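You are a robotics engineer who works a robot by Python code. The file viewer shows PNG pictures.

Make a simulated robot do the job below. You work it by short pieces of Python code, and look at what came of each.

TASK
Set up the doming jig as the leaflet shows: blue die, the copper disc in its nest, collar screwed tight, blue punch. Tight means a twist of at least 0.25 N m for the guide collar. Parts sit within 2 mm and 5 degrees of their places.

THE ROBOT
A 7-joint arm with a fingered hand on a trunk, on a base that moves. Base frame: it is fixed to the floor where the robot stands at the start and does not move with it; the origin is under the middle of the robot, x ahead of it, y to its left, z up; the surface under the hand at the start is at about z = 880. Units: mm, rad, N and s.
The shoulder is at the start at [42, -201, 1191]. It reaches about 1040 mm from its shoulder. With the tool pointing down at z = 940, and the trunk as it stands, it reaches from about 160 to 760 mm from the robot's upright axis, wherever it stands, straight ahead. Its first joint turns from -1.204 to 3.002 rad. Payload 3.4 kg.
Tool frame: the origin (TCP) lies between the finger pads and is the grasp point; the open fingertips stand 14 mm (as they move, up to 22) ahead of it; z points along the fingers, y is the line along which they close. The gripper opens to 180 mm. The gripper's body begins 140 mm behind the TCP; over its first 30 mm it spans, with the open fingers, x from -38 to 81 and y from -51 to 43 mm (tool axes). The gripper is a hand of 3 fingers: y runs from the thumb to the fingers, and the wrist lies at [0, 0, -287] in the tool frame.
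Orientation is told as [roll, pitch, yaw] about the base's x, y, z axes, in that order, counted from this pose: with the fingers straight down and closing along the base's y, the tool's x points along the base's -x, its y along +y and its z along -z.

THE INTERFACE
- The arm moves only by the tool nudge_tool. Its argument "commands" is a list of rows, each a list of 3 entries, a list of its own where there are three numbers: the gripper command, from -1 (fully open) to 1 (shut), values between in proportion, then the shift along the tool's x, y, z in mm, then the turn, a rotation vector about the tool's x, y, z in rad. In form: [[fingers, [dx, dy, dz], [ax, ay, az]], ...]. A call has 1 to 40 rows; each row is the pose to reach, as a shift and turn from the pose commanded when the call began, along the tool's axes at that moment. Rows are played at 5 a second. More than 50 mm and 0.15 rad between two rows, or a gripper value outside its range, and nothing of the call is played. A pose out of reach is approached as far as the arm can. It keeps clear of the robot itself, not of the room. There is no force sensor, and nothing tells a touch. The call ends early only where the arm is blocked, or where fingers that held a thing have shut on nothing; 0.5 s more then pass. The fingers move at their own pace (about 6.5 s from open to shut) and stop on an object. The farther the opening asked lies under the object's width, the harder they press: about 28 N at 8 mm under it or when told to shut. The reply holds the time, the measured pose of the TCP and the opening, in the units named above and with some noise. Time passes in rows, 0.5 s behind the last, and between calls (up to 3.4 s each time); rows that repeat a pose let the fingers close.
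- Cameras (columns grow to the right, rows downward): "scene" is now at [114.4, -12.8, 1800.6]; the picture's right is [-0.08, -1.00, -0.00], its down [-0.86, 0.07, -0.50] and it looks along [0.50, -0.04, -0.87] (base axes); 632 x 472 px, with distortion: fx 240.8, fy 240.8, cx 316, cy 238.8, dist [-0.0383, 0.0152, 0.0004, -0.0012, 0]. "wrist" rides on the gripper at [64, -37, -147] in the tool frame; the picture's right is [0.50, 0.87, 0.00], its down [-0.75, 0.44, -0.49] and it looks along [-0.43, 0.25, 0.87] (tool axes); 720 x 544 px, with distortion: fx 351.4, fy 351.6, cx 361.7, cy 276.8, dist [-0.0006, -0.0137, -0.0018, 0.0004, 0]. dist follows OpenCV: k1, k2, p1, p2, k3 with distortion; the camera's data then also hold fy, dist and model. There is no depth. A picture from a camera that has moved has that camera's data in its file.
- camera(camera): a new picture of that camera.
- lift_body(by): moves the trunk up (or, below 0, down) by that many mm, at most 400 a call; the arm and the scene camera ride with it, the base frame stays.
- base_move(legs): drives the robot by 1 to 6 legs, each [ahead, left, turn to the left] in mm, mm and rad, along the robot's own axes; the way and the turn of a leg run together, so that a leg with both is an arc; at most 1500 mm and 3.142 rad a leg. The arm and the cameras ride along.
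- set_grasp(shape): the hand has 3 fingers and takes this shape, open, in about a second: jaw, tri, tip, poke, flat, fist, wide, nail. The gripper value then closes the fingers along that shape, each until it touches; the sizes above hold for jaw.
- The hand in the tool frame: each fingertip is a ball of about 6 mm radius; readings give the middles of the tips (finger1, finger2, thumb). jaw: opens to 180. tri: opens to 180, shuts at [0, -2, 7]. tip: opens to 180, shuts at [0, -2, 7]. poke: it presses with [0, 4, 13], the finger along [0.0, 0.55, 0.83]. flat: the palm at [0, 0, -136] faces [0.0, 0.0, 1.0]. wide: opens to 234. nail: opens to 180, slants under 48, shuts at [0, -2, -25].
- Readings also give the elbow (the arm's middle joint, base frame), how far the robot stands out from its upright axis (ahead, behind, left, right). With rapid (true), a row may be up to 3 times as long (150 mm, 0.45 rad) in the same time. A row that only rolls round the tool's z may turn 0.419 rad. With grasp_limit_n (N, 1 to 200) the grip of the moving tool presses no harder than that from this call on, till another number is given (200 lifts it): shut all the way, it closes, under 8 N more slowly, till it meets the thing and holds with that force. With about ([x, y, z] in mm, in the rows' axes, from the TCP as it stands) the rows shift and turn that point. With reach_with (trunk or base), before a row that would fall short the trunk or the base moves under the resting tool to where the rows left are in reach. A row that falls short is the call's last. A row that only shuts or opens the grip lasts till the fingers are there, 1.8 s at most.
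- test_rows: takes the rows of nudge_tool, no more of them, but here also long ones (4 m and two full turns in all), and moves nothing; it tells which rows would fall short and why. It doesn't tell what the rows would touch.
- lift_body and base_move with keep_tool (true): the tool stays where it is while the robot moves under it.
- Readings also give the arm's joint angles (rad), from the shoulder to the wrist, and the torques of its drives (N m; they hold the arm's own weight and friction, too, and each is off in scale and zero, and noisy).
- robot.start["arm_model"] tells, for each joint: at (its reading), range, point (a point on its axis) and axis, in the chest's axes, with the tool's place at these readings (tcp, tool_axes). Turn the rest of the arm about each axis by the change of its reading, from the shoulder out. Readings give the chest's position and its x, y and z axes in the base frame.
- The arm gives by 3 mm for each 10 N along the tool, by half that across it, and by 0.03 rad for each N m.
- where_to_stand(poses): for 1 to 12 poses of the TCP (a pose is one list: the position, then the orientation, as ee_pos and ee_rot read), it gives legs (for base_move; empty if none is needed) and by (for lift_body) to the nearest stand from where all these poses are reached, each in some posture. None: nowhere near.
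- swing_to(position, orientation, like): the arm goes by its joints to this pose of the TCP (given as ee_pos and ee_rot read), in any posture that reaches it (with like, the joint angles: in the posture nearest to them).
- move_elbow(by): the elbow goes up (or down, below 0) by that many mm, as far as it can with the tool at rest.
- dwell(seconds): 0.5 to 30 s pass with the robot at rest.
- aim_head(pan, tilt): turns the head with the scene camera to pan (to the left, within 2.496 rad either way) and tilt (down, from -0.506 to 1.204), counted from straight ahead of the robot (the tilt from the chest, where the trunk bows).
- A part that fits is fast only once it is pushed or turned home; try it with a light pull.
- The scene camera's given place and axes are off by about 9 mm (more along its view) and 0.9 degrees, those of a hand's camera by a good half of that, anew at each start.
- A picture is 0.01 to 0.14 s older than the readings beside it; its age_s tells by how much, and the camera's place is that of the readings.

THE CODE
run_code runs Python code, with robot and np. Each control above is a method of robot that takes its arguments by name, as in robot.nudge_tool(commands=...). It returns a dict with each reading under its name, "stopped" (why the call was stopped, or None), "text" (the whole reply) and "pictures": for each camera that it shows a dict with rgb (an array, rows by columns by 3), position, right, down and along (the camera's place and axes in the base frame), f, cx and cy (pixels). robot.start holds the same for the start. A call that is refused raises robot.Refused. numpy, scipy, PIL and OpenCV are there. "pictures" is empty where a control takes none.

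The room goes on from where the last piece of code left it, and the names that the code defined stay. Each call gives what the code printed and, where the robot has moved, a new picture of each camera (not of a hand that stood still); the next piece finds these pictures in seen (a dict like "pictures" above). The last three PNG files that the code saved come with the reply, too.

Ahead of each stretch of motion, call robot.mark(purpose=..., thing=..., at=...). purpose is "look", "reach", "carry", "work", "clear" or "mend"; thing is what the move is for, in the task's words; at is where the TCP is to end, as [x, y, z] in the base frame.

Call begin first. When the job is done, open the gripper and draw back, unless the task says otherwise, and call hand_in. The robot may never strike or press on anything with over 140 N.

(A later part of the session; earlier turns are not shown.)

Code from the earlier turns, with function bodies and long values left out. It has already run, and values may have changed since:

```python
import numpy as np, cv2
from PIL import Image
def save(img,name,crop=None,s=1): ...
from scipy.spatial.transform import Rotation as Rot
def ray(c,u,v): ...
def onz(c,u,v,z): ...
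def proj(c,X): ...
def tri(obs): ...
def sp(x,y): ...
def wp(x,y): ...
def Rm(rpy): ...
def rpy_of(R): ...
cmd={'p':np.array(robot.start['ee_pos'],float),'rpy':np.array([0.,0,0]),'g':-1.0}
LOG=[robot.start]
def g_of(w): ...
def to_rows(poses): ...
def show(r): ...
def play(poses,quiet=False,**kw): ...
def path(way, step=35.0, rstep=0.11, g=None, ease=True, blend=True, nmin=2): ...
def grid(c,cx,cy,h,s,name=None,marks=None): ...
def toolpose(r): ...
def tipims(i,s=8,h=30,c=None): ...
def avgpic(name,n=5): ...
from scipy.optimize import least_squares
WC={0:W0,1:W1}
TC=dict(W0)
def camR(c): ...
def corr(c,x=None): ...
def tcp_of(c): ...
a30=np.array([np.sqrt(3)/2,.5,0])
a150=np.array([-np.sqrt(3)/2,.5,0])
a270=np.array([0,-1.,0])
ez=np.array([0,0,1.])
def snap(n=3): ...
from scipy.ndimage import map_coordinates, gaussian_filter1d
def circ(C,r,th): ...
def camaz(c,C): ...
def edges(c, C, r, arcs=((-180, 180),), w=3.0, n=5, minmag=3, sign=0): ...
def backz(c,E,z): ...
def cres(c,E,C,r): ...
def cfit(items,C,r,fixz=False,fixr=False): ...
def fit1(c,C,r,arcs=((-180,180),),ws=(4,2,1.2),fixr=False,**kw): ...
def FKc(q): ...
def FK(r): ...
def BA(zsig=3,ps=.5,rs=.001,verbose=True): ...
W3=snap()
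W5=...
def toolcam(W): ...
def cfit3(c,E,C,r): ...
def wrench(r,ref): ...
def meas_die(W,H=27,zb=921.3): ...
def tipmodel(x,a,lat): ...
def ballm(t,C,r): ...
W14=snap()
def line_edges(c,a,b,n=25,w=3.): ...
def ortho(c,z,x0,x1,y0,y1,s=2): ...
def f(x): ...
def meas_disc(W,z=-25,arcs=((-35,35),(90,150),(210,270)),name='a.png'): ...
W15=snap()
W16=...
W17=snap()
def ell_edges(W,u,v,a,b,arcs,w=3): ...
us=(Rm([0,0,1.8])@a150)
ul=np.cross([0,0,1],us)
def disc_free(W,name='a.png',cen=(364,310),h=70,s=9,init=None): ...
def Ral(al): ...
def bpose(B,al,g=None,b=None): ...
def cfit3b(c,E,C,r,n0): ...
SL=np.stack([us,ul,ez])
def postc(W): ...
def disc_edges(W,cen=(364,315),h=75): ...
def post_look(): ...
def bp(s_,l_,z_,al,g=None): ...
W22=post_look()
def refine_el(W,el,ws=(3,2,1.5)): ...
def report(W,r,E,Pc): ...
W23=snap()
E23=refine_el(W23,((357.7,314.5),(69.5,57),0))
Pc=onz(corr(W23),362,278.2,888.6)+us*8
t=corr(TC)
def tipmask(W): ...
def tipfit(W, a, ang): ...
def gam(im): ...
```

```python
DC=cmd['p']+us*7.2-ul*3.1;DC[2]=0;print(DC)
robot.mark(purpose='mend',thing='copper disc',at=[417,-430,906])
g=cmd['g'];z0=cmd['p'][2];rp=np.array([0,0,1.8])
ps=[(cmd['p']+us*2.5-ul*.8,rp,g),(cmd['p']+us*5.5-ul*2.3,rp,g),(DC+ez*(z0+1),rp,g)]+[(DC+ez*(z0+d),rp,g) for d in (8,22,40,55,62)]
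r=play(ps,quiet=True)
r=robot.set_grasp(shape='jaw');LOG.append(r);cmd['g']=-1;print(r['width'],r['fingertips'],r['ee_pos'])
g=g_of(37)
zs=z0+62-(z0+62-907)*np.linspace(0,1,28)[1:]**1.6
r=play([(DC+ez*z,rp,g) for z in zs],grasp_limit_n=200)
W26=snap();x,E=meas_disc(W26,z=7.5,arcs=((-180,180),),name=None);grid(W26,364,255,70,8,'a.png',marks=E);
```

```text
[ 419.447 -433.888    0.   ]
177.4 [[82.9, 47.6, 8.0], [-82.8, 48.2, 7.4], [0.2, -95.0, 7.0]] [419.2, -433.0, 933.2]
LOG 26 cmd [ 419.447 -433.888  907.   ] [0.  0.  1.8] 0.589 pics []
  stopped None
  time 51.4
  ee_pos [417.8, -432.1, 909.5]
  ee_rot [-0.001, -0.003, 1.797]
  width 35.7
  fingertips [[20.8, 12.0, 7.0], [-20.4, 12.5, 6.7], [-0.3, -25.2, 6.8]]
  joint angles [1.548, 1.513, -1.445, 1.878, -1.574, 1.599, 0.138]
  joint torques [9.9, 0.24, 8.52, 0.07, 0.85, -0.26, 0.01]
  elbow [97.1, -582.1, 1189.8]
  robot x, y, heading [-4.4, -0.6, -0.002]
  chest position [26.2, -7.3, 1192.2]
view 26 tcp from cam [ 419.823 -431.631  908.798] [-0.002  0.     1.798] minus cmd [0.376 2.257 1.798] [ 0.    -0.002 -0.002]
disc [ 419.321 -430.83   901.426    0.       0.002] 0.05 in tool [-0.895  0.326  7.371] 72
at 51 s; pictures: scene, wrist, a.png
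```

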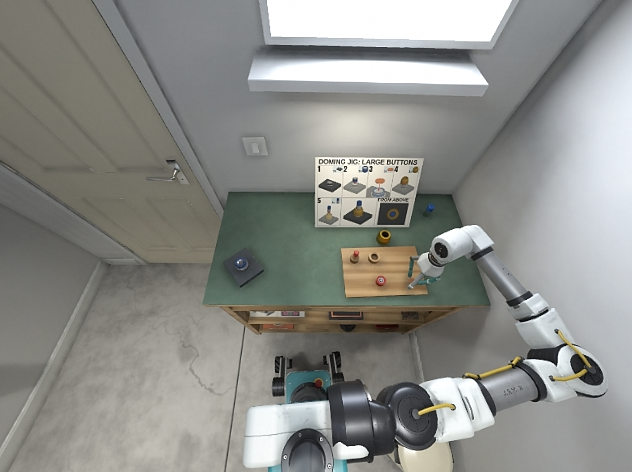

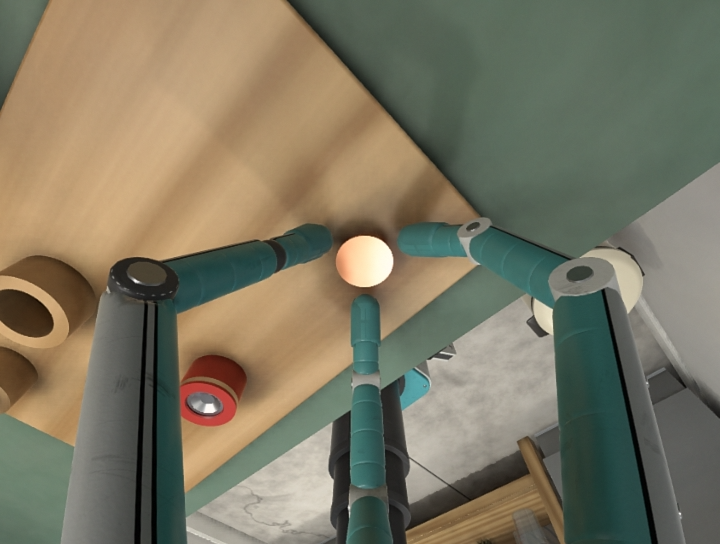

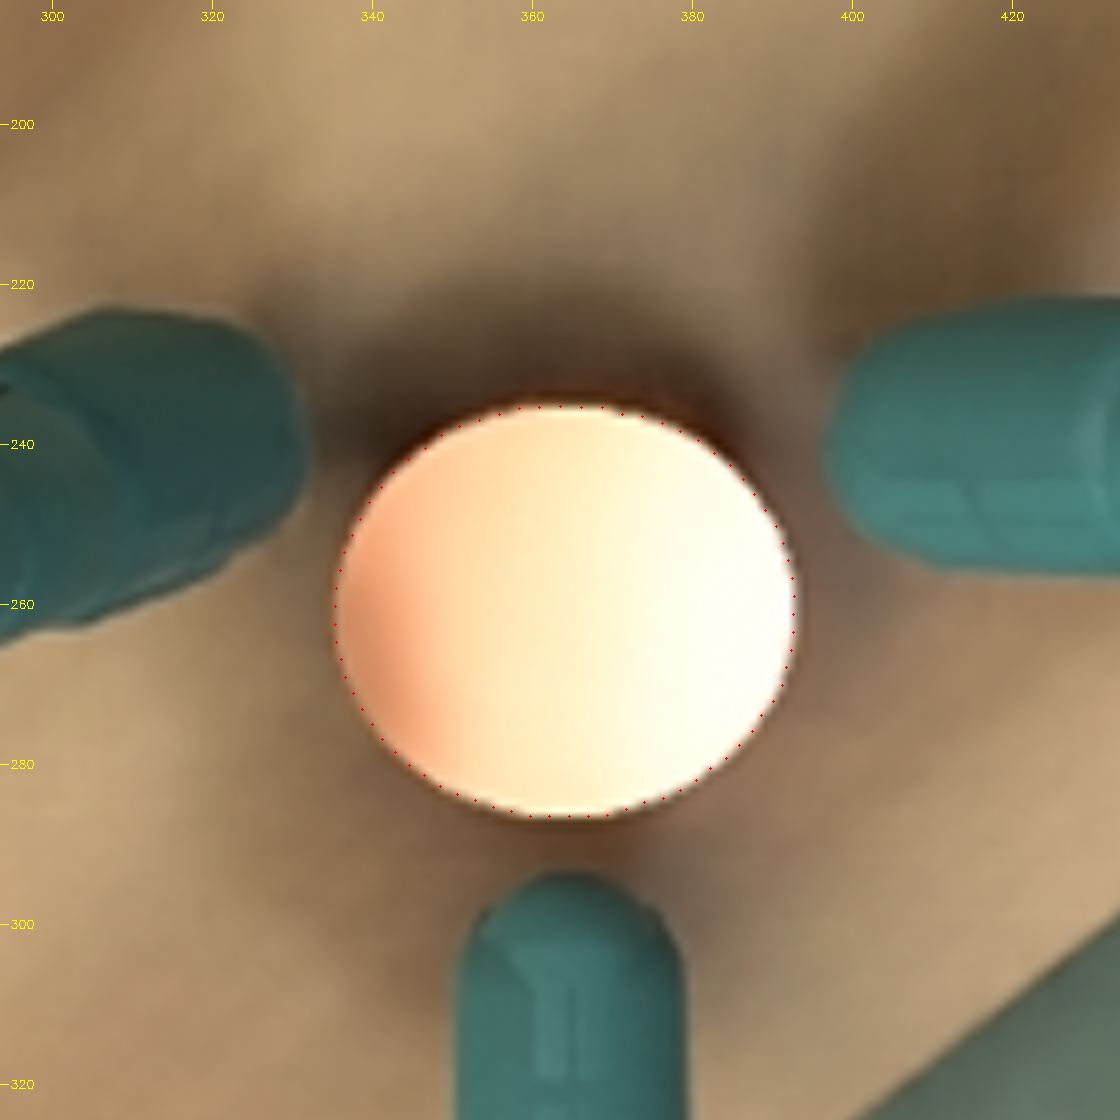

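```python
q=cmd['p']+us*0.8-ez*1.8
r=play([(q,rp,g_of(32)),(q,rp,g_of(32))],grasp_limit_n=3)
W27=snap();x,_=meas_disc(W27,z=5.6,name=None)
p,R=tcp_of(W27);d=R.T@(x[:3]-p)
if 4.8<d[2]<6.4 and np.hypot(d[0],d[1])<1.3:
    r=play([(q,rp,g_of(25))],grasp_limit_n=3)
    W28=snap();x,E=meas_disc(W28,z=5.6,name=None)
    Image.fromarray(np.hstack([grid(W27,364,265,60,6),grid(W28,364,265,60,6,marks=E)])).save('a.png')
```

```text
LOG 27 cmd [ 418.9   -433.304  905.2  ] [0.  0.  1.8] 0.644 pics []
  stopped None
  time 52.0
  ee_pos [417.3, -431.1, 906.4]
  ee_rot [-0.001, -0.003, 1.797]
  width 31.3
  fingertips [[18.9, 11.4, 6.6], [-19.2, 10.8, 7.1], [-0.5, -21.8, 7.0]]
  joint angles [1.543, 1.515, -1.449, 1.881, -1.576, 1.592, 0.138]
  joint torques [9.49, 0.31, 8.71, 0.59, 0.76, -0.29, -0.04]
  elbow [93.8, -584.0, 1188.6]
  robot x, y, heading [-4.4, -0.6, -0.002]
  chest position [26.1, -7.4, 1192.2]
view 27 tcp from cam [ 418.027 -431.617  906.775] [-0.003 -0.001  1.799] minus cmd [-0.873  1.687  1.575] [ 0.002 -0.003 -0.001]
disc [ 418.05  -430.892  901.929   -0.004   -0.009] 0.026 in tool [-0.695 -0.172  4.848] 38
LOG 28 cmd [ 418.9   -433.304  905.2  ] [0.  0.  1.8] 0.722 pics []
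  stopped None
  time 53.1
  ee_pos [417.2, -431.5, 906.8]
  ee_rot [-0.001, -0.003, 1.797]
  width 22.1
  fingertips [[12.9, 8.2, 6.0], [-12.2, 6.9, 6.3], [0.4, -15.3, 5.9]]
  joint angles [1.543, 1.515, -1.447, 1.881, -1.576, 1.593, 0.138]
  joint torques [10.37, 0.6, 9.06, 0.72, 1.04, -0.3, -0.01]
  elbow [93.8, -584.0, 1188.6]
  robot x, y, heading [-4.4, -0.6, -0.002]
  chest position [26.1, -7.5, 1192.3]
view 28 tcp from cam [ 417.059 -431.757  906.983] [-0.002 -0.001  1.798] minus cmd [-1.841  1.547  1.783] [ 0.001 -0.002 -0.002]
disc [ 414.68  -427.832  896.865    0.033   -0.057] 0.07 in tool [-4.35   1.456 10.119] 17
at 53 s; pictures: scene, wrist, a.png
```

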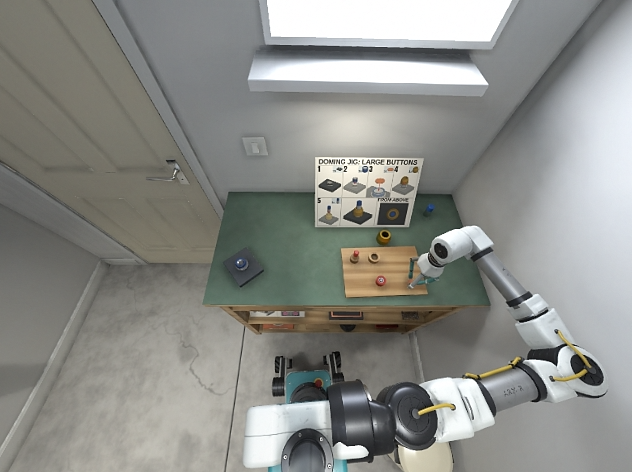

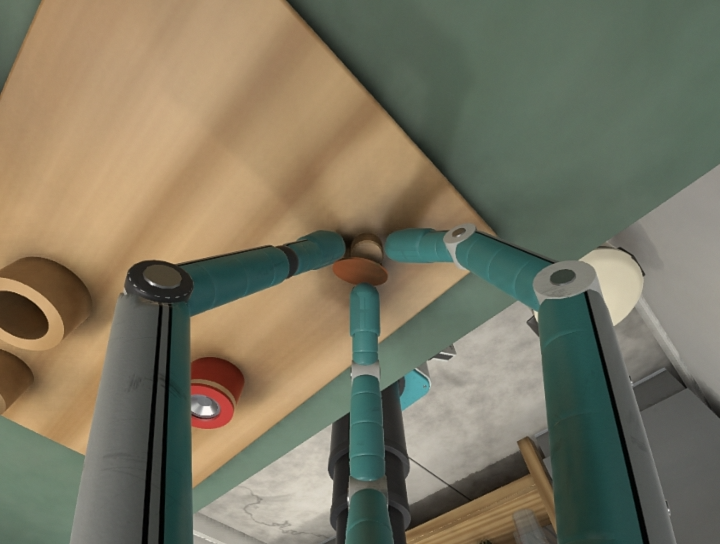

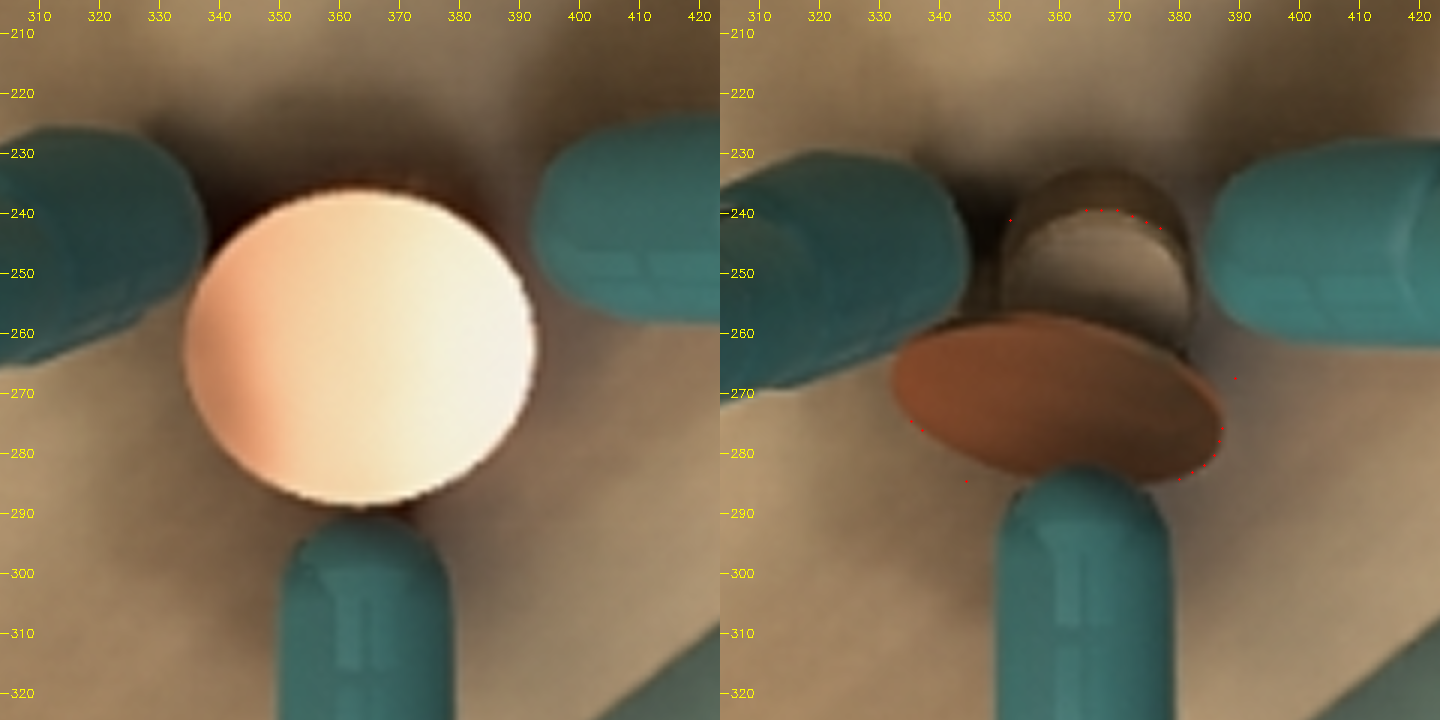

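```python
W28=avgpic('wrist',8);WC[28]=W28
c=corr(W28)
Wg=dict(W28);Wg['rgb']=gam(W28['rgb'])
def refine_el2(W,el,ws=(2.5,1.5,1.2),skip=None):
    im=W['rgb'].astype(float);img=im[...,0]-im[...,1]*0.9
    for w in ws:
        (u,v),(a,b),an=el;an=np.radians(an);Rr=np.array([[np.cos(an),-np.sin(an)],[np.sin(an),np.cos(an)]]);E=[];s=np.arange(-w-2,w+2.01,.1)
        for th in np.radians(np.arange(0,360,5)):
            q=np.array([u,v])+Rr@[a/2*np.cos(th),b/2*np.sin(th)];n=Rr@[b*np.cos(th),a*np.sin(th)];n/=np.linalg.norm(n);xy=q+np.outer(s,n)
            if skip and skip(q): continue
            pr=np.stack([map_coordinates(im[:,:,j],[xy[:,1],xy[:,0]],order=1) for j in range(3)],1)
            g=np.linalg.norm(gaussian_filter1d(pr,5,axis=0,order=1),axis=1)[20:-20];j=np.argmax(g)
            if 0<j<len(g)-1: E.append(xy[j+20])
        E=np.array(E);el=cv2.fitEllipse(E.astype(np.float32))
    return E,el
E28,el=refine_el2(W28,((359.6,271),(56,27.5),11),skip=lambda q:q[1]>280 and 355<q[0]<373);print(el)
a=fit1(c,onz(c,366.5,254,898.6),8,arcs=((-80,80),),ws=(2,1.5,1),sign=-1);print('post',a[:3])
Pc=a[0].copy();Pc[2]=899.6
x,e=cfit3b(c,E28,Pc+us*10,14.0,us*.8);n=np.r_[x[3:],1];n/=np.linalg.norm(n);dn=-(ez-n*n[2]);dn/=np.linalg.norm(dn)
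print('centre',SL@(x[:3]-Pc),'n',SL@n,'tilt',np.degrees(np.arccos(n[2])),'az',np.degrees(np.arctan2(n@ul,n@us)),'low',SL@(x[:3]+14*dn-Pc),'high',SL@(x[:3]-14*dn-Pc),e)
p,R=tcp_of(W28);print('tcp',SL@(p-Pc),'balls',[(SL@(p+R@np.array(f)-Pc)).round(1) for f in LOG[28]['fingertips']])
grid(Wg,362,265,45,14,'a.png',marks=np.vstack([E28,a[3]]));
Sx=avgpic('scene',4);grid(Sx,412,280,24,15,'b.png');
```

```text
((359.96435546875, 271.44537353515625), (27.501340866088867, 56.133846282958984), 100.39652252197266)
post (array([ 418.698, -434.642,  898.6  ]), 7.190670446828706, 0.1927523153968672)
centre [ 9.971 -3.241 -0.238] n [ 0.521 -0.173  0.836] tilt 33.31761611731865 az -18.346976595196118 low [21.076 -6.924 -7.928] high [-1.133  0.441  7.452] 0.14197771906974488
tcp [ 3.226 -0.776  7.383] balls [array([-3.8, 12.8,  1.4]), array([17.2, -0.9,  1.1]), array([ -4.8, -13.8,   1.5])]
at 53 s; pictures: a.png, b.png
```

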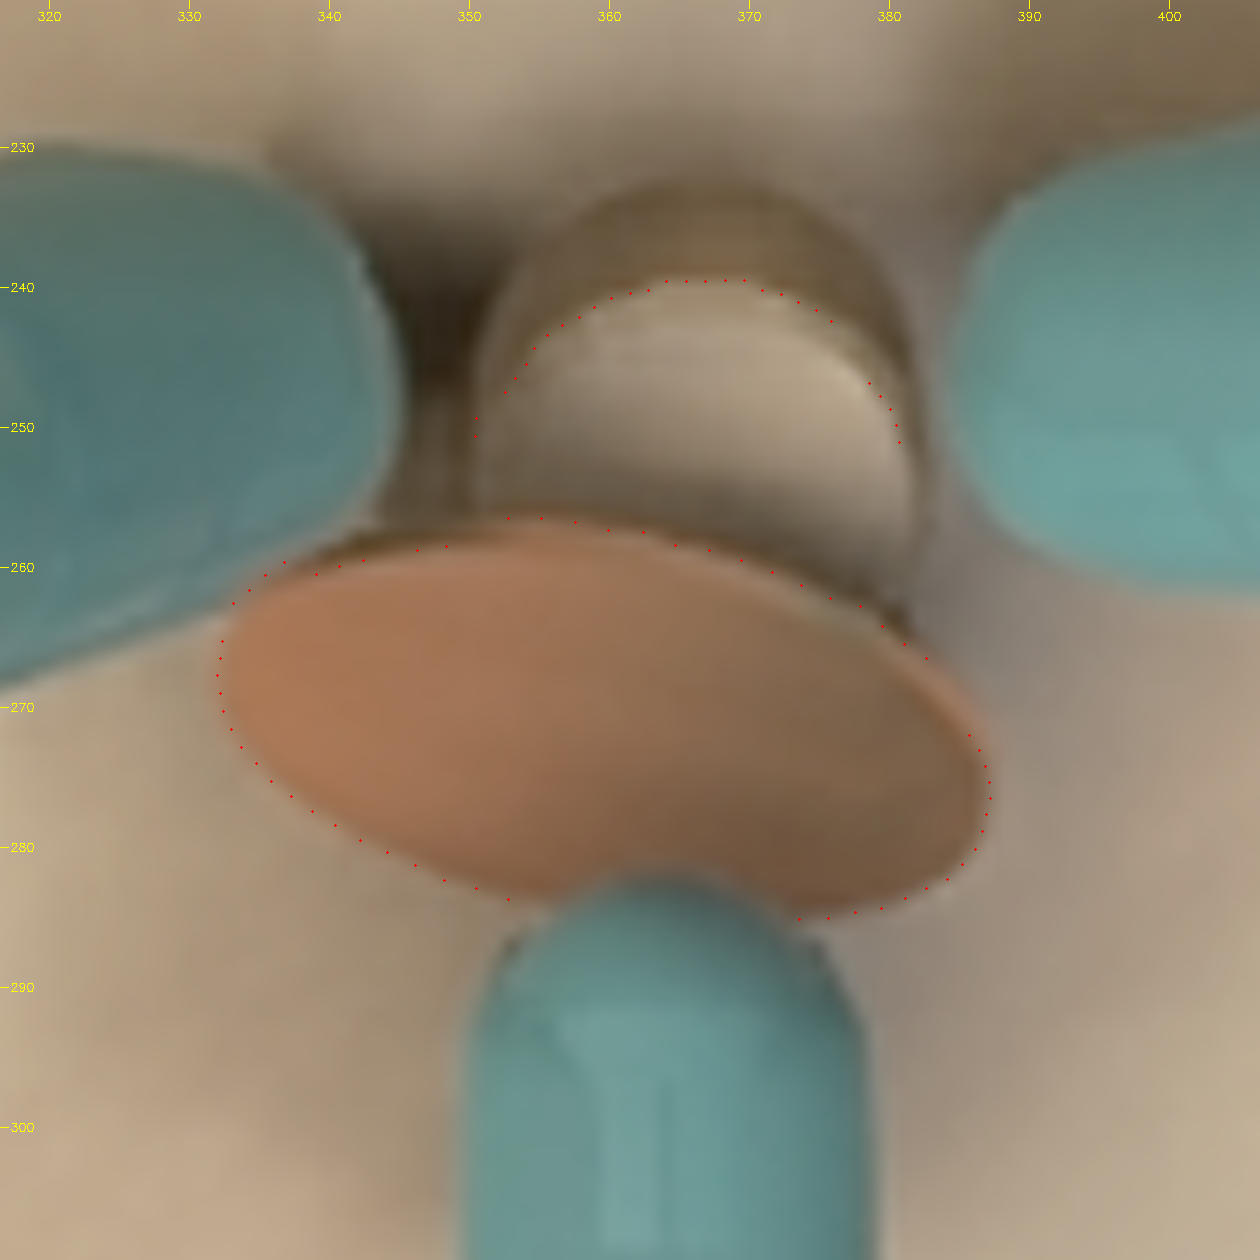

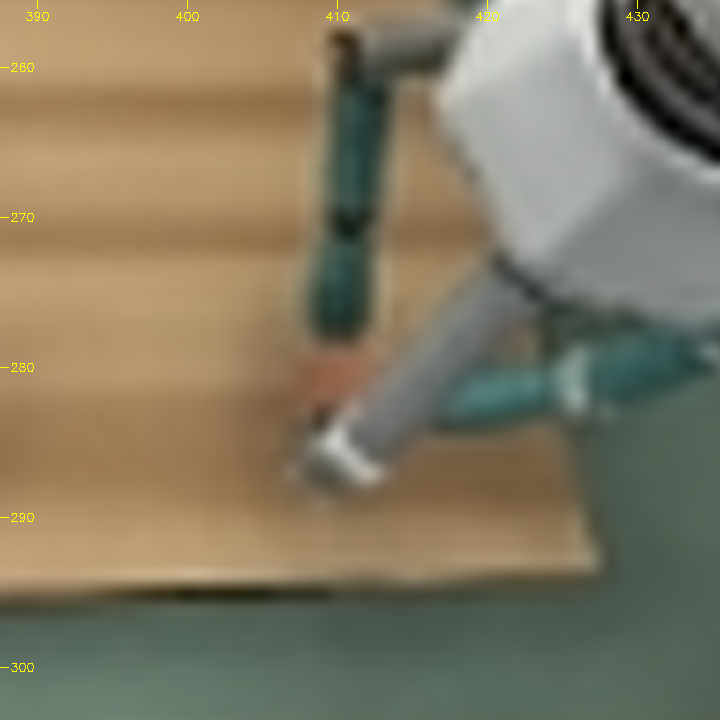

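```python
import time,math
def cr(a,b): return np.array([a[1]*b[2]-a[2]*b[1],a[2]*b[0]-a[0]*b[2],a[0]*b[1]-a[1]*b[0]])
_th=np.radians(np.arange(0,360,5.));_c=np.stack([np.cos(_th),np.sin(_th),0*_th],1)
HT=.55;RIM=np.vstack([14*_c-ez*HT,14*_c+ez*HT])
def env_post(x,R,Pw):
    out=[];pen=-Pw[:,2]
    if pen.max()>0: w=np.maximum(pen,0);out.append(('b',w@Pw/w.sum(),ez,pen.max()))
    Q=7.5*_c+ez*10.2;L=(Q-x)@R;sg=1 if R[2,2]>-.3 else -1
    pen=HT+sg*L[:,2];pen=np.where((np.hypot(L[:,0],L[:,1])<14)&(pen<1.1),pen,0)
    if pen.max()>0: w=np.maximum(pen,0);out.append(('p',w@Q/w.sum(),sg*R[:,2],pen.max()))
    return out
def simulate(x,R,hand,T,env,muf=.55,mue=.55,slant=35,r0=5.5,dt=8e-4,rec=.25):
    x=np.array(x,float);v=np.zeros(3);w=np.zeros(3);m=6.;I=np.array([294,294,588.]);spr={};out=[];prev=None;ls=np.arange(0,26,.5);rad=r0+np.minimum(ls/10,1)*.8
    az=np.radians([0,120,240]);U=np.stack([np.cos(az),np.sin(az),0*az],1);D=U*math.sin(math.radians(slant))+ez*math.cos(math.radians(slant));fmax=0
    for k in range(int(T/dt)):
        t=k*dt;h,Rr,Rh=hand(t);Bs=h+Rr*U@Rh.T;vb=np.zeros((3,3)) if prev is None else (Bs-prev)/dt;prev=Bs
        cs=[(a,b,c,d,1.2e6,mue,0) for a,b,c,d in env(x,R,x+RIM@R.T)]
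        L=(Bs[:,None,:]+ls[None,:,None]*(D@Rh.T)[:,None,:]-x)@R;rr=np.hypot(L[...,0],L[...,1]);f=np.minimum(1,14/rr)
        Cc=np.stack([L[...,0]*f,L[...,1]*f,np.clip(L[...,2],-HT,HT)],-1);dd=np.linalg.norm(L-Cc,axis=-1);pen=rad-dd
        for i in range(3):
            j=pen[i].argmax()
            if pen[i,j]>0: cs.append((i,x+R@Cc[i,j],R@(Cc[i,j]-L[i,j])/(dd[i,j]+1e-9),pen[i,j],4.5e5,muf,vb[i]))
        F=np.array([0,0,-m*9810]);M=-w*I[0]*6;ns={}
        for key,pc,n,pe,kk,mu,vo in cs:
            vr=v+cr(w,pc-x)-vo;vn=vr@n;N=max(0,kk*pe-350*vn);vt=vr-vn*n;s=spr.get(key,np.zeros(3));s=s-(s@n)*n+vt*dt
            ft=-kk*s-200*vt;a=math.sqrt(ft@ft)
            if a>mu*N: ft*=mu*N/a;s=-ft/kk
            ns[key]=s;Fi=N*n+ft;F+=Fi;M+=cr(pc-x,Fi);fmax=max(fmax,N)
        spr=ns;v+=F/m*dt;w+=R@((R.T@M)/I)*dt;x+=v*dt;R=cv2.Rodrigues(w*dt)[0]@R
        if (k+1)%int(rec/dt)==0:
            n=R[:,2];out.append((round(t,2),round(Rr,1),*x.round(1),round(math.degrees(math.acos(min(1,n[2])))),round(math.degrees(math.atan2(n[1],n[0]))),round(fmax/1e6,2),''.join(str(c[0]) for c in cs)));fmax=0
    return x,R,out
def keyhand(K):
    K=np.array(K,float)
    def h(t):
        y=[np.interp(t,K[:,0],K[:,j]) for j in range(1,K.shape[1])]
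        a=math.radians(y[4]) if len(y)>4 else 0
        return np.array(y[:3]),y[3],np.array([[math.cos(a),0,math.sin(a)],[0,1,0],[-math.sin(a),0,math.cos(a)]])
    return h
def lean(th):
    th=np.radians(th);R=Rot.from_rotvec([0,th,0]).as_matrix();return np.array([7.5+10.2/np.tan(th),0,0])+R@[-14,0,HT],R
def pr(o):
    for l in o: print('  ',*l)
t0=time.time()
x,R,o=simulate(*lean(33),keyhand([(0,15.5,.7,6,22),(.1,15.5,.7,6,22),(2.3,15.5,.7,6,6.7)]),2.8,env_post);pr(o);print(time.time()-t0)
x,R,o=simulate(*lean(33),keyhand([(0,6,.7,6,22),(.1,6,.7,6,22),(2.3,21.3,.7,6,6.7)]),2.8,env_post);pr(o)
```

```text
0.25 21.0 11.8 0.0 8.1 33 0 0.07 bp
   0.5 19.2 12.0 -0.0 8.1 33 6 0.05 b12
   0.75 17.5 14.4 -1.1 8.1 33 13 0.04 b12
   1.0 15.8 16.6 -2.1 8.2 34 19 0.03 b12
   1.25 14.0 17.0 -2.3 9.2 40 14 0.16 b012
   1.5 12.3 16.6 -2.5 10.7 49 10 0.22 b012
   1.75 10.6 16.3 -2.9 11.9 58 6 0.31 b012
   2.0 8.8 15.9 -2.8 13.0 68 2 0.34 b012
   2.25 7.1 16.3 -2.2 13.7 80 1 0.55 b012
   2.5 6.7 16.7 -2.1 13.8 83 1 0.68 b012
   2.74 6.7 16.7 -2.1 13.8 83 1 0.68 b012
0.561969518661499
   0.25 21.0 11.8 0.0 8.1 33 0 0.07 bp
   0.5 19.2 11.8 0.0 8.1 33 0 0.04 bp
   0.75 17.5 11.8 0.0 8.1 33 0 0.04 bp
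   1.0 15.8 13.5 -0.3 8.0 33 7 0.04 b12
   1.25 14.0 15.1 -0.5 9.6 41 5 0.1 b012
   1.5 12.3 16.5 -0.5 11.1 51 3 0.15 b012
   1.75 10.6 18.0 -0.6 12.3 60 2 0.18 b012
   2.0 8.8 19.5 -0.6 13.2 70 0 0.19 b012
   2.25 7.1 22.1 -0.4 13.8 83 0 0.49 b012
   2.5 6.7 22.9 -0.4 13.9 87 0 0.65 b012
   2.74 6.7 22.9 -0.4 13.9 86 0 0.64 b012
at 53 s; pictures: none, as the robot has not moved
```

```python
rng=np.random.default_rng(0)
for nm,(s0,s1) in {'fix13':(13,13),'fix15.5':(15.5,15.5),'10-18':(10,18),'6-21':(6,21)}.items():
    res=[]
    for it in range(16):
        ds,dl=rng.normal(0,1,2);z=rng.uniform(5.8,8);T=rng.uniform(1.1,2.2);muf=rng.uniform(.42,.85);mue=rng.uniform(.45,.7)
        x,R,o=simulate(*lean(33),keyhand([(0,s0+ds,dl,z,22),(.05,s0+ds,dl,z,22),(T,s1+ds,dl,z,6.7)]),T+.2,env_post,muf,mue,r0=rng.uniform(5.2,6))
        res.append((round(z,1),round(dl,1),round(np.degrees(np.arccos(R[2,2]))),round(x[1]-dl,1),round(x[2]-z,1)))
    print(nm);print(np.array(sorted(res)).T)
c=corr(W3);D3=fit1(c,[675.5,-11.5,905.5],18,ws=(4,2,1.2),arcs=((30,330),))[0];u3=np.array([np.cos(camaz(c,D3)+np.pi),np.sin(camaz(c,D3)+np.pi),0])
for nm,v in (('far chamfer top',291.3),('far ledge outer',287.3),('far ledge inner',284.5),('far floor',273.6),('near floor',243.2),('near ledge inner',236.8),('near ring inner',233.8)):
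    print(nm,[round((onz(c,363.5,v,905.5-d)-D3)@u3,1) for d in (0,1,2,3,4,6,8)])
```

```text
fix13
[[ 5.9  6.3  6.3  6.7  6.8  6.8  6.9  7.2  7.3  7.3  7.4  7.7  7.7  7.8
   7.8  7.9]
 [-0.1  0.4  0.7  0.8 -0.7  0.7 -0.6 -0.7  0.2  0.3 -1.1 -0.7 -0.3 -0.7
   0.9 -0.7]
 [84.  83.  77.  77.  80.  79.  77.  77.  77.  76.  77.  76.  83.  76.
  73.  68. ]
 [-1.5 -0.6 -1.8 -2.7  1.5 -2.1  2.6  3.3 -1.5 -2.2  2.4  1.7  2.6  2.8
  -2.8  4.2]
 [ 8.   7.5  7.2  6.8  6.8  6.8  6.6  6.3  6.1  6.1  6.1  5.5  5.9  5.5
   5.2  4.7]]
fix15.5
[[ 5.9  6.1  6.6  6.7  6.7  7.   7.1  7.4  7.5  7.5  7.6  7.7  7.9  7.9
   7.9  8. ]
 [ 0.2 -0.8  0.1  0.3  0.8  1.4 -0.6 -0.2  0.1  0.6 -0.4 -2.4 -2.4 -0.8
   0.4 -0.3]
 [88.  86.  85.  77.  60.  60.  82.  77.  83.  41.  62.  60.  60.  56.
  54.  56. ]
 [-0.7  3.4 -1.4 -2.9 -9.  -7.9  2.6  3.5 -2.8 -4.5  9.   5.3  6.1  7.4
  -3.8  7.9]
 [ 8.   7.8  7.3  6.8  5.3  4.8  6.6  6.1  6.1  1.   4.5  3.8  3.5  3.2
   2.5  3.2]]
10-18
[[ 5.9  6.   6.1  6.2  6.2  6.5  6.7  6.9  6.9  7.4  7.5  7.5  7.7  7.8
   7.8  8. ]
 [-0.1 -0.5 -1.2 -1.3 -0.9  0.9 -1.1 -0.3 -0.1  0.3 -0.2  0.3 -0.5 -0.3
   0.  -0.8]
 [85.  85.  86.  85.  87.  81.  77.  81.  81.  80.  79.  79.  76.  76.
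  76.  78. ]
 [-1.5  1.1  2.6  2.9  1.5 -1.8  2.3  2.2  2.2  1.   1.  -0.2  2.2  2.6
   1.8  1.9]
 [ 8.   7.9  7.8  7.6  7.7  7.2  6.8  6.8  6.8  6.2  6.   6.1  5.6  5.5
   5.5  5.5]]
6-21
[[ 5.8  5.8  6.1  6.8  7.1  7.1  7.1  7.1  7.3  7.3  7.4  7.4  7.8  7.9
   7.9  7.9]
 [ 0.5  0.6 -0.2 -1.5 -1.7 -0.4  0.2  1.1 -1.1 -0.9 -0.6  0.1 -0.4  0.6
   1.   1.4]
 [90.  89.  85.  86.  77.  79.  78.  80.  84.  80.  78.  80.  77.  82.
  76.  76. ]
 [-0.5 -0.7  0.2  2.1  3.5  0.4 -0.7 -2.   2.   2.1  1.1  0.   1.6 -1.3
  -2.1 -2.9]
 [ 8.1  8.1  7.8  7.   6.4  6.5  6.4  6.5  6.4  6.2  6.   6.2  5.6  5.7
   5.4  5.4]]
far chamfer top [np.float64(15.5), np.float64(16.1), np.float64(16.8), np.float64(17.4), np.float64(18.0), np.float64(19.2), np.float64(20.4)]
far ledge outer [np.float64(13.2), np.float64(13.8), np.float64(14.4), np.float64(15.0), np.float64(15.6), np.float64(16.8), np.float64(18.0)]
far ledge inner [np.float64(11.6), np.float64(12.2), np.float64(12.8), np.float64(13.4), np.float64(14.0), np.float64(15.1), np.float64(16.3)]
far floor [np.float64(5.6), np.float64(6.1), np.float64(6.7), np.float64(7.2), np.float64(7.7), np.float64(8.8), np.float64(9.9)]
near floor [np.float64(-10.3), np.float64(-9.9), np.float64(-9.4), np.float64(-9.0), np.float64(-8.5), np.float64(-7.7), np.float64(-6.8)]
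near ledge inner [np.float64(-13.5), np.float64(-13.0), np.float64(-12.6), np.float64(-12.2), np.float64(-11.8), np.float64(-11.0), np.float64(-10.1)]
near ring inner [np.float64(-14.9), np.float64(-14.5), np.float64(-14.1), np.float64(-13.7), np.float64(-13.3), np.float64(-12.5), np.float64(-11.7)]
at 53 s; pictures: none, as the robot has not moved
```

```python
PROF=np.array([(0,-5),(8.1,-5),(12.7,-1.9),(14.3,-1.9),(14.31,-.8),(15.1,0),(18,0),(18.01,-16),(24.5,-16),(24.51,-38),(200,-38)],float)
PA=PROF[:-1];PD=np.diff(PROF,axis=0);PL=(PD**2).sum(1)
EQ=np.vstack([r_*_c+ez*z_ for r_,z_ in ((15.1,0),(18,0))])
def env_die(x,R,Pw):
    out=[];rr=np.hypot(Pw[:,0],Pw[:,1]);ins=np.nonzero(Pw[:,2]<np.interp(rr,PROF[:,0],PROF[:,1]))[0]
    if len(ins):
        q=np.stack([rr[ins],Pw[ins,2]],1);tt=np.clip(((q[:,None]-PA)*PD).sum(-1)/PL,0,1);dv=PA+tt[...,None]*PD-q[:,None];dd=np.linalg.norm(dv,axis=-1);j=dd.argmin(1);ii=np.arange(len(ins))
        pe=dd[ii,j];n2=dv[ii,j]/(pe[:,None]+1e-9);sec=(np.degrees(np.arctan2(Pw[ins,1],Pw[ins,0]))//30).astype(int)*2+(np.abs(n2[:,0])>.6)
        for s_ in set(sec):
            k=np.nonzero(sec==s_)[0];k=k[pe[k].argmax()];P_=Pw[ins[k]]
            out.append(('e%d'%s_,P_,np.array([n2[k,0]*P_[0]/q[k,0],n2[k,0]*P_[1]/q[k,0],n2[k,1]]),pe[k]))
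    L=(EQ-x)@R;sg=1 if R[2,2]>0 else -1;pen=HT+sg*L[:,2];pen=np.where((14-np.hypot(L[:,0],L[:,1])>np.maximum(pen,.3))&(pen<1.1),pen,0)
    if pen.max()>0: w=np.maximum(pen,0);out.append(('p',w@EQ/w.sum(),sg*R[:,2],pen.max()))
    return out
def dep(K,dl,up,muf,mue,r0=5.6,rec=.25):
    h=keyhand(K);c0,Rr,Rh=h(0);x=c0+Rh@[Rr/4-.2,dl,up];R=Rh@Rot.from_rotvec([0,np.radians(86),0]).as_matrix()
    return simulate(x,R,h,K[-1][0]+.35,env_die,muf,mue,r0=r0,dt=4e-4,rec=rec)
def Kdep(ds,dl,dz,al=15,T=2.):
    a=np.radians(al);low=np.array([1.5*np.cos(a)-6.5*np.sin(a),-1.5*np.sin(a)-6.5*np.cos(a)]);s0=-12.5-low[0]+ds;z0=-1-low[1]+dz
    return [(0,s0,dl,z0,6.7,al),(.1,s0,dl,z0,6.7,al),(.1+T*.35,s0,dl,z0+2,17,al*.6),(.1+T,s0,dl,7+dz,35,0)]
t0=time.time();x,R,o=dep(Kdep(0,-1,0),1,7.5,.55,.55,rec=.16);pr(o);print(time.time()-t0)
for ds in (-1.5,0,1.5,3,5):
    res=[]
    for it in range(6):
        dl=rng.normal(0,1.5);x,R,o=dep(Kdep(ds,-dl+rng.normal(0,.6),rng.uniform(-.3,1.5)),dl,7.5,rng.uniform(.42,.8),rng.uniform(.3,.7))
        res.append((round(x[0],1),round(x[1],1),round(x[2],1),round(np.degrees(np.arccos(min(1,R[2,2]))))))
    print(ds,np.array(res).tolist())
```

```text
0.16 7.6 -7.7 0.0 12.3 110 0 0.71 012
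   0.32 9.9 -5.6 0.6 10.0 124 -11 0.3 e10e-110
   0.48 12.3 -4.2 1.1 8.8 132 -14 0.06 e100
   0.64 14.6 -3.6 1.2 8.3 135 -9 0.04 e10e110
   0.8 17.0 -3.2 1.3 8.0 137 -8 0.04 e10e110
   0.96 19.2 -2.6 1.3 7.4 140 -7 0.04 e100
   1.12 21.4 -2.1 1.4 6.8 144 -7 0.04 e100
   1.28 23.6 -1.6 1.4 6.1 147 -6 0.04 e9e100
   1.44 25.9 -1.1 1.4 5.4 151 -4 0.03 e9e100
   1.6 28.1 -0.7 1.3 4.6 155 -2 0.03 e9e100
   1.76 30.3 -0.2 1.3 3.6 159 2 0.03 e9e10e-120
   1.92 32.5 0.3 0.7 -0.6 177 66 0.25 e1e3e7e9e-10e-8
   2.08 34.7 0.3 0.7 -0.6 177 66 0.02 e1e3e7e9e-10e-8
   2.24 35.0 0.3 0.7 -0.6 177 66 0.02 e1e3e7e9e-10e-8
   2.4 35.0 0.3 0.7 -0.6 177 66 0.02 e1e3e7e9e-10e-8
1.1524558067321777
-1.5 [[-0.2, -0.1, -1.4, 180.0], [3.6, 0.0, 2.8, 149.0], [3.6, 0.0, 2.7, 149.0], [3.6, -0.2, 2.7, 149.0], [1.3, -1.6, -0.3, 173.0], [0.8, -0.1, -0.5, 177.0]]
0 [[1.9, -0.6, -0.3, 173.0], [2.3, 0.6, -0.2, 172.0], [4.3, -0.0, 1.4, 156.0], [4.6, 0.0, 0.2, 165.0], [0.2, 0.2, -1.4, 180.0], [0.6, 0.6, -0.6, 177.0]]
1.5 [[2.5, -0.6, -0.2, 172.0], [-0.2, 0.1, -1.4, 180.0], [-0.2, 0.1, -1.4, 180.0], [4.6, -0.5, 0.2, 165.0], [0.5, -0.5, -0.6, 177.0], [4.4, -0.2, 0.1, 166.0]]
3 [[4.0, -0.5, 0.0, 167.0], [4.6, 0.0, 0.2, 165.0], [2.3, 0.4, -0.3, 172.0], [4.6, 0.2, 0.2, 165.0], [-0.3, -0.0, -1.4, 180.0], [3.8, 0.0, -0.0, 167.0]]
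5 [[4.7, 0.1, 0.2, 165.0], [3.9, -0.1, 0.0, 167.0], [4.7, -0.2, 0.2, 165.0], [4.9, 0.0, 0.3, 164.0], [4.6, -0.1, 0.2, 165.0], [4.1, -0.2, 0.1, 166.0]]
at 53 s; pictures: none, as the robot has not moved
```

```python
Pc28=onz(corr(W28),366.6,239.5,898.6)+us*8;p,R=tcp_of(W28)
PCMD=Pc28-(p-cmd['p']);PCMD[2]=0;print(PCMD,SL@(p-Pc28))
YAW=1.48;rp=np.array([0,0,YAW]);us=Rm(rp)@a150;ul=np.cross(ez,us);SL=np.stack([us,ul,ez]);RB=Rm(rp)
robot.mark(purpose='mend',thing='copper disc',at=[415,-427,902])
q0=cmd['p'].copy();g=g_of(34)
def hp(s_,l_,z_): return PCMD+us*s_+ul*l_+ez*z_
ps=[(q0+ez*.5,np.array([0,0,1.8]),g),(q0+ez*.8,np.array([0,0,1.76]),g),(hp(3.5,0,906),np.array([0,0,1.64]),g),(hp(5.5,0,905.5),np.array([0,0,1.53]),g),(hp(7,0,904),rp,g),(hp(7.5,0,902),rp,g),(hp(7.5,0,900.4),rp,g)]
r=play(ps,grasp_limit_n=8)
W29=snap(5);print(wrench(r,LOG[27]))
Wg=dict(W29);Wg['rgb']=gam(W29['rgb']);grid(Wg,364,260,55,11,'a.png');
```

```text
[ 419.816 -435.794    0.   ] [ 2.444 -1.034  8.383]
LOG 29 cmd [ 416.67  -428.986  900.4  ] [0.   0.   1.48] 0.622 pics []
  stopped None
  time 55.2
  ee_pos [416.2, -426.4, 903.7]
  ee_rot [0.002, -0.005, 1.478]
  width 33.8
  fingertips [[20.2, 12.3, 6.4], [-19.6, 12.1, 7.5], [0.4, -24.0, 7.4]]
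  joint angles [1.522, 1.511, -1.435, 1.89, -1.576, 1.588, 0.469]
  joint torques [8.93, -0.11, 7.44, 0.19, 0.72, -0.32, 0.0]
  elbow [95.0, -583.6, 1189.2]
  robot x, y, heading [-4.4, -0.6, -0.002]
  chest position [25.9, -7.2, 1192.3]
view 29 tcp from cam [ 416.495 -426.757  903.403] [ 0.001 -0.004  1.478] minus cmd [-0.176  2.229  3.003] [ 0.004  0.001 -0.002]
[-0.001 -0.38   2.805  0.06 ]
at 55 s; pictures: scene, wrist, a.png
```

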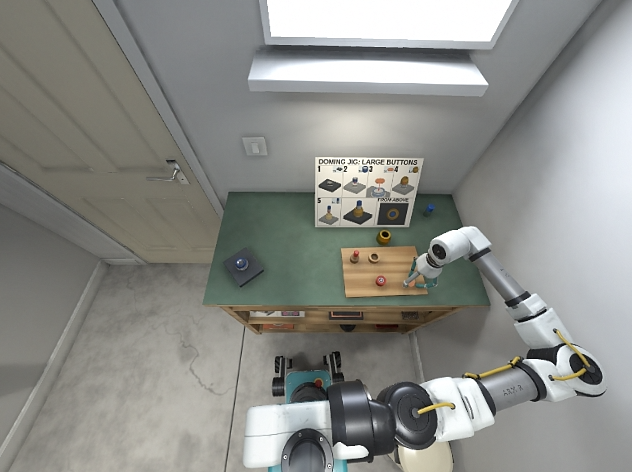

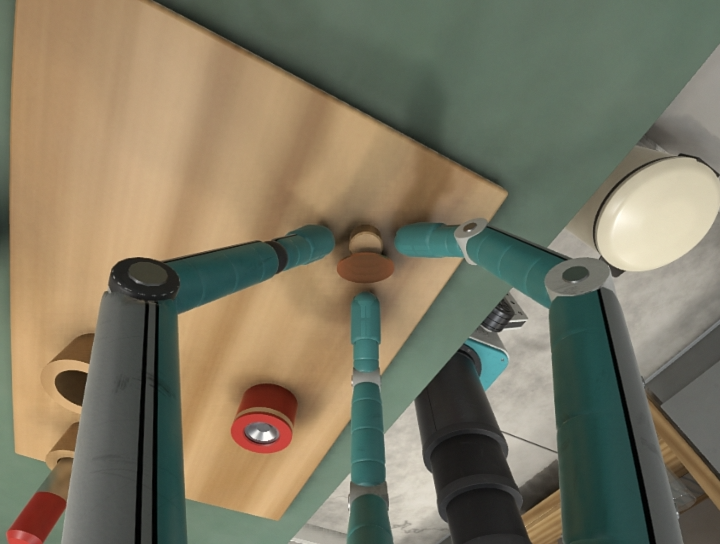

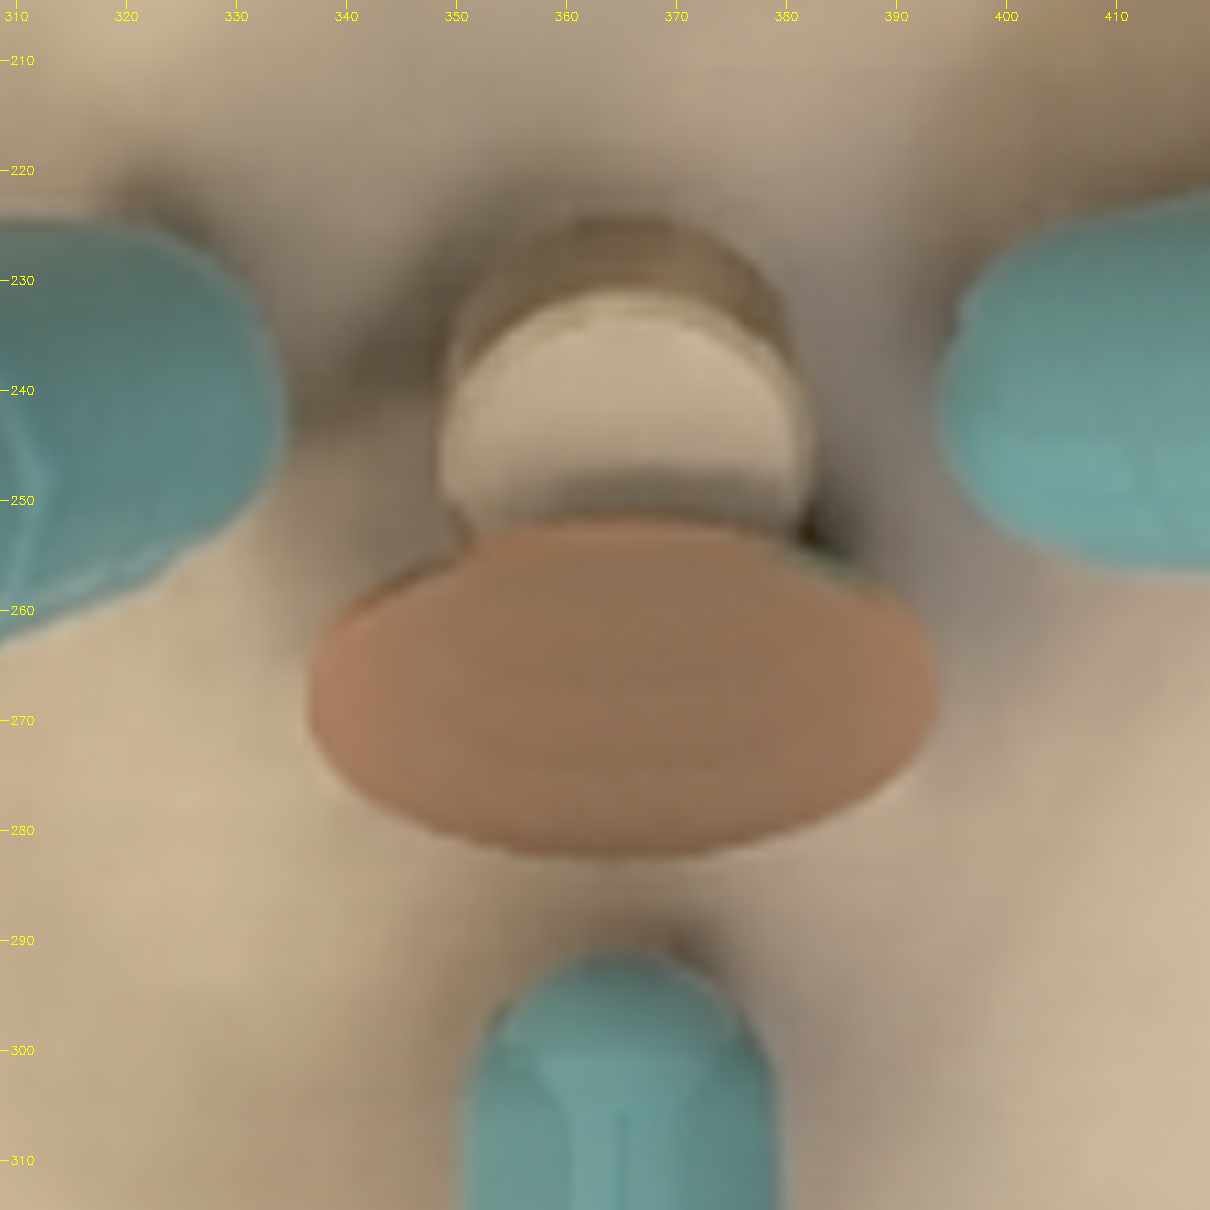

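```python
def post_rel(W,u,v):
    p,R=tcp_of(W);Pp=onz(corr(W),u,v,899.2)+us*8;print('hand rel post',SL@(p-Pp));return Pp
post_rel(W29,365.4,230.8)
z=901.5
r=play([(hp(8.3,.1,z),rp,g_of(30.5)),(hp(9.6,.1,z),rp,g_of(27)),(hp(11,.1,z),rp,g_of(23.5)),(hp(12.5,.1,z),rp,g_of(20))])
W30=snap(5);print(wrench(r,LOG[27]))
Wg=dict(W30);Wg['rgb']=gam(W30['rgb']);grid(Wg,364,260,55,11,'a.png');
```

```text
hand rel post [ 8.515 -0.422  4.203]
LOG 30 cmd [ 414.483 -424.489  901.5  ] [0.   0.   1.48] 0.778 pics []
  stopped None
  time 56.6
  ee_pos [414.9, -422.6, 903.4]
  ee_rot [0.0, -0.005, 1.48]
  width 16.1
  fingertips [[8.5, 6.0, 4.9], [-8.0, 4.1, 5.3], [0.1, -11.7, 5.8]]
  joint angles [1.52, 1.511, -1.433, 1.902, -1.576, 1.587, 0.482]
  joint torques [9.65, 1.35, 8.59, 0.25, 0.6, -0.33, -0.06]
  elbow [95.0, -583.6, 1189.2]
  robot x, y, heading [-4.4, -0.6, -0.002]
  chest position [25.9, -7.0, 1192.3]
view 30 tcp from cam [ 415.15  -422.557  904.12 ] [ 0.001 -0.003  1.478] minus cmd [0.668 1.932 2.62 ] [ 0.003  0.001 -0.002]
[-0.232  0.647  0.076  0.003]
at 57 s; pictures: scene, wrist, a.png
```

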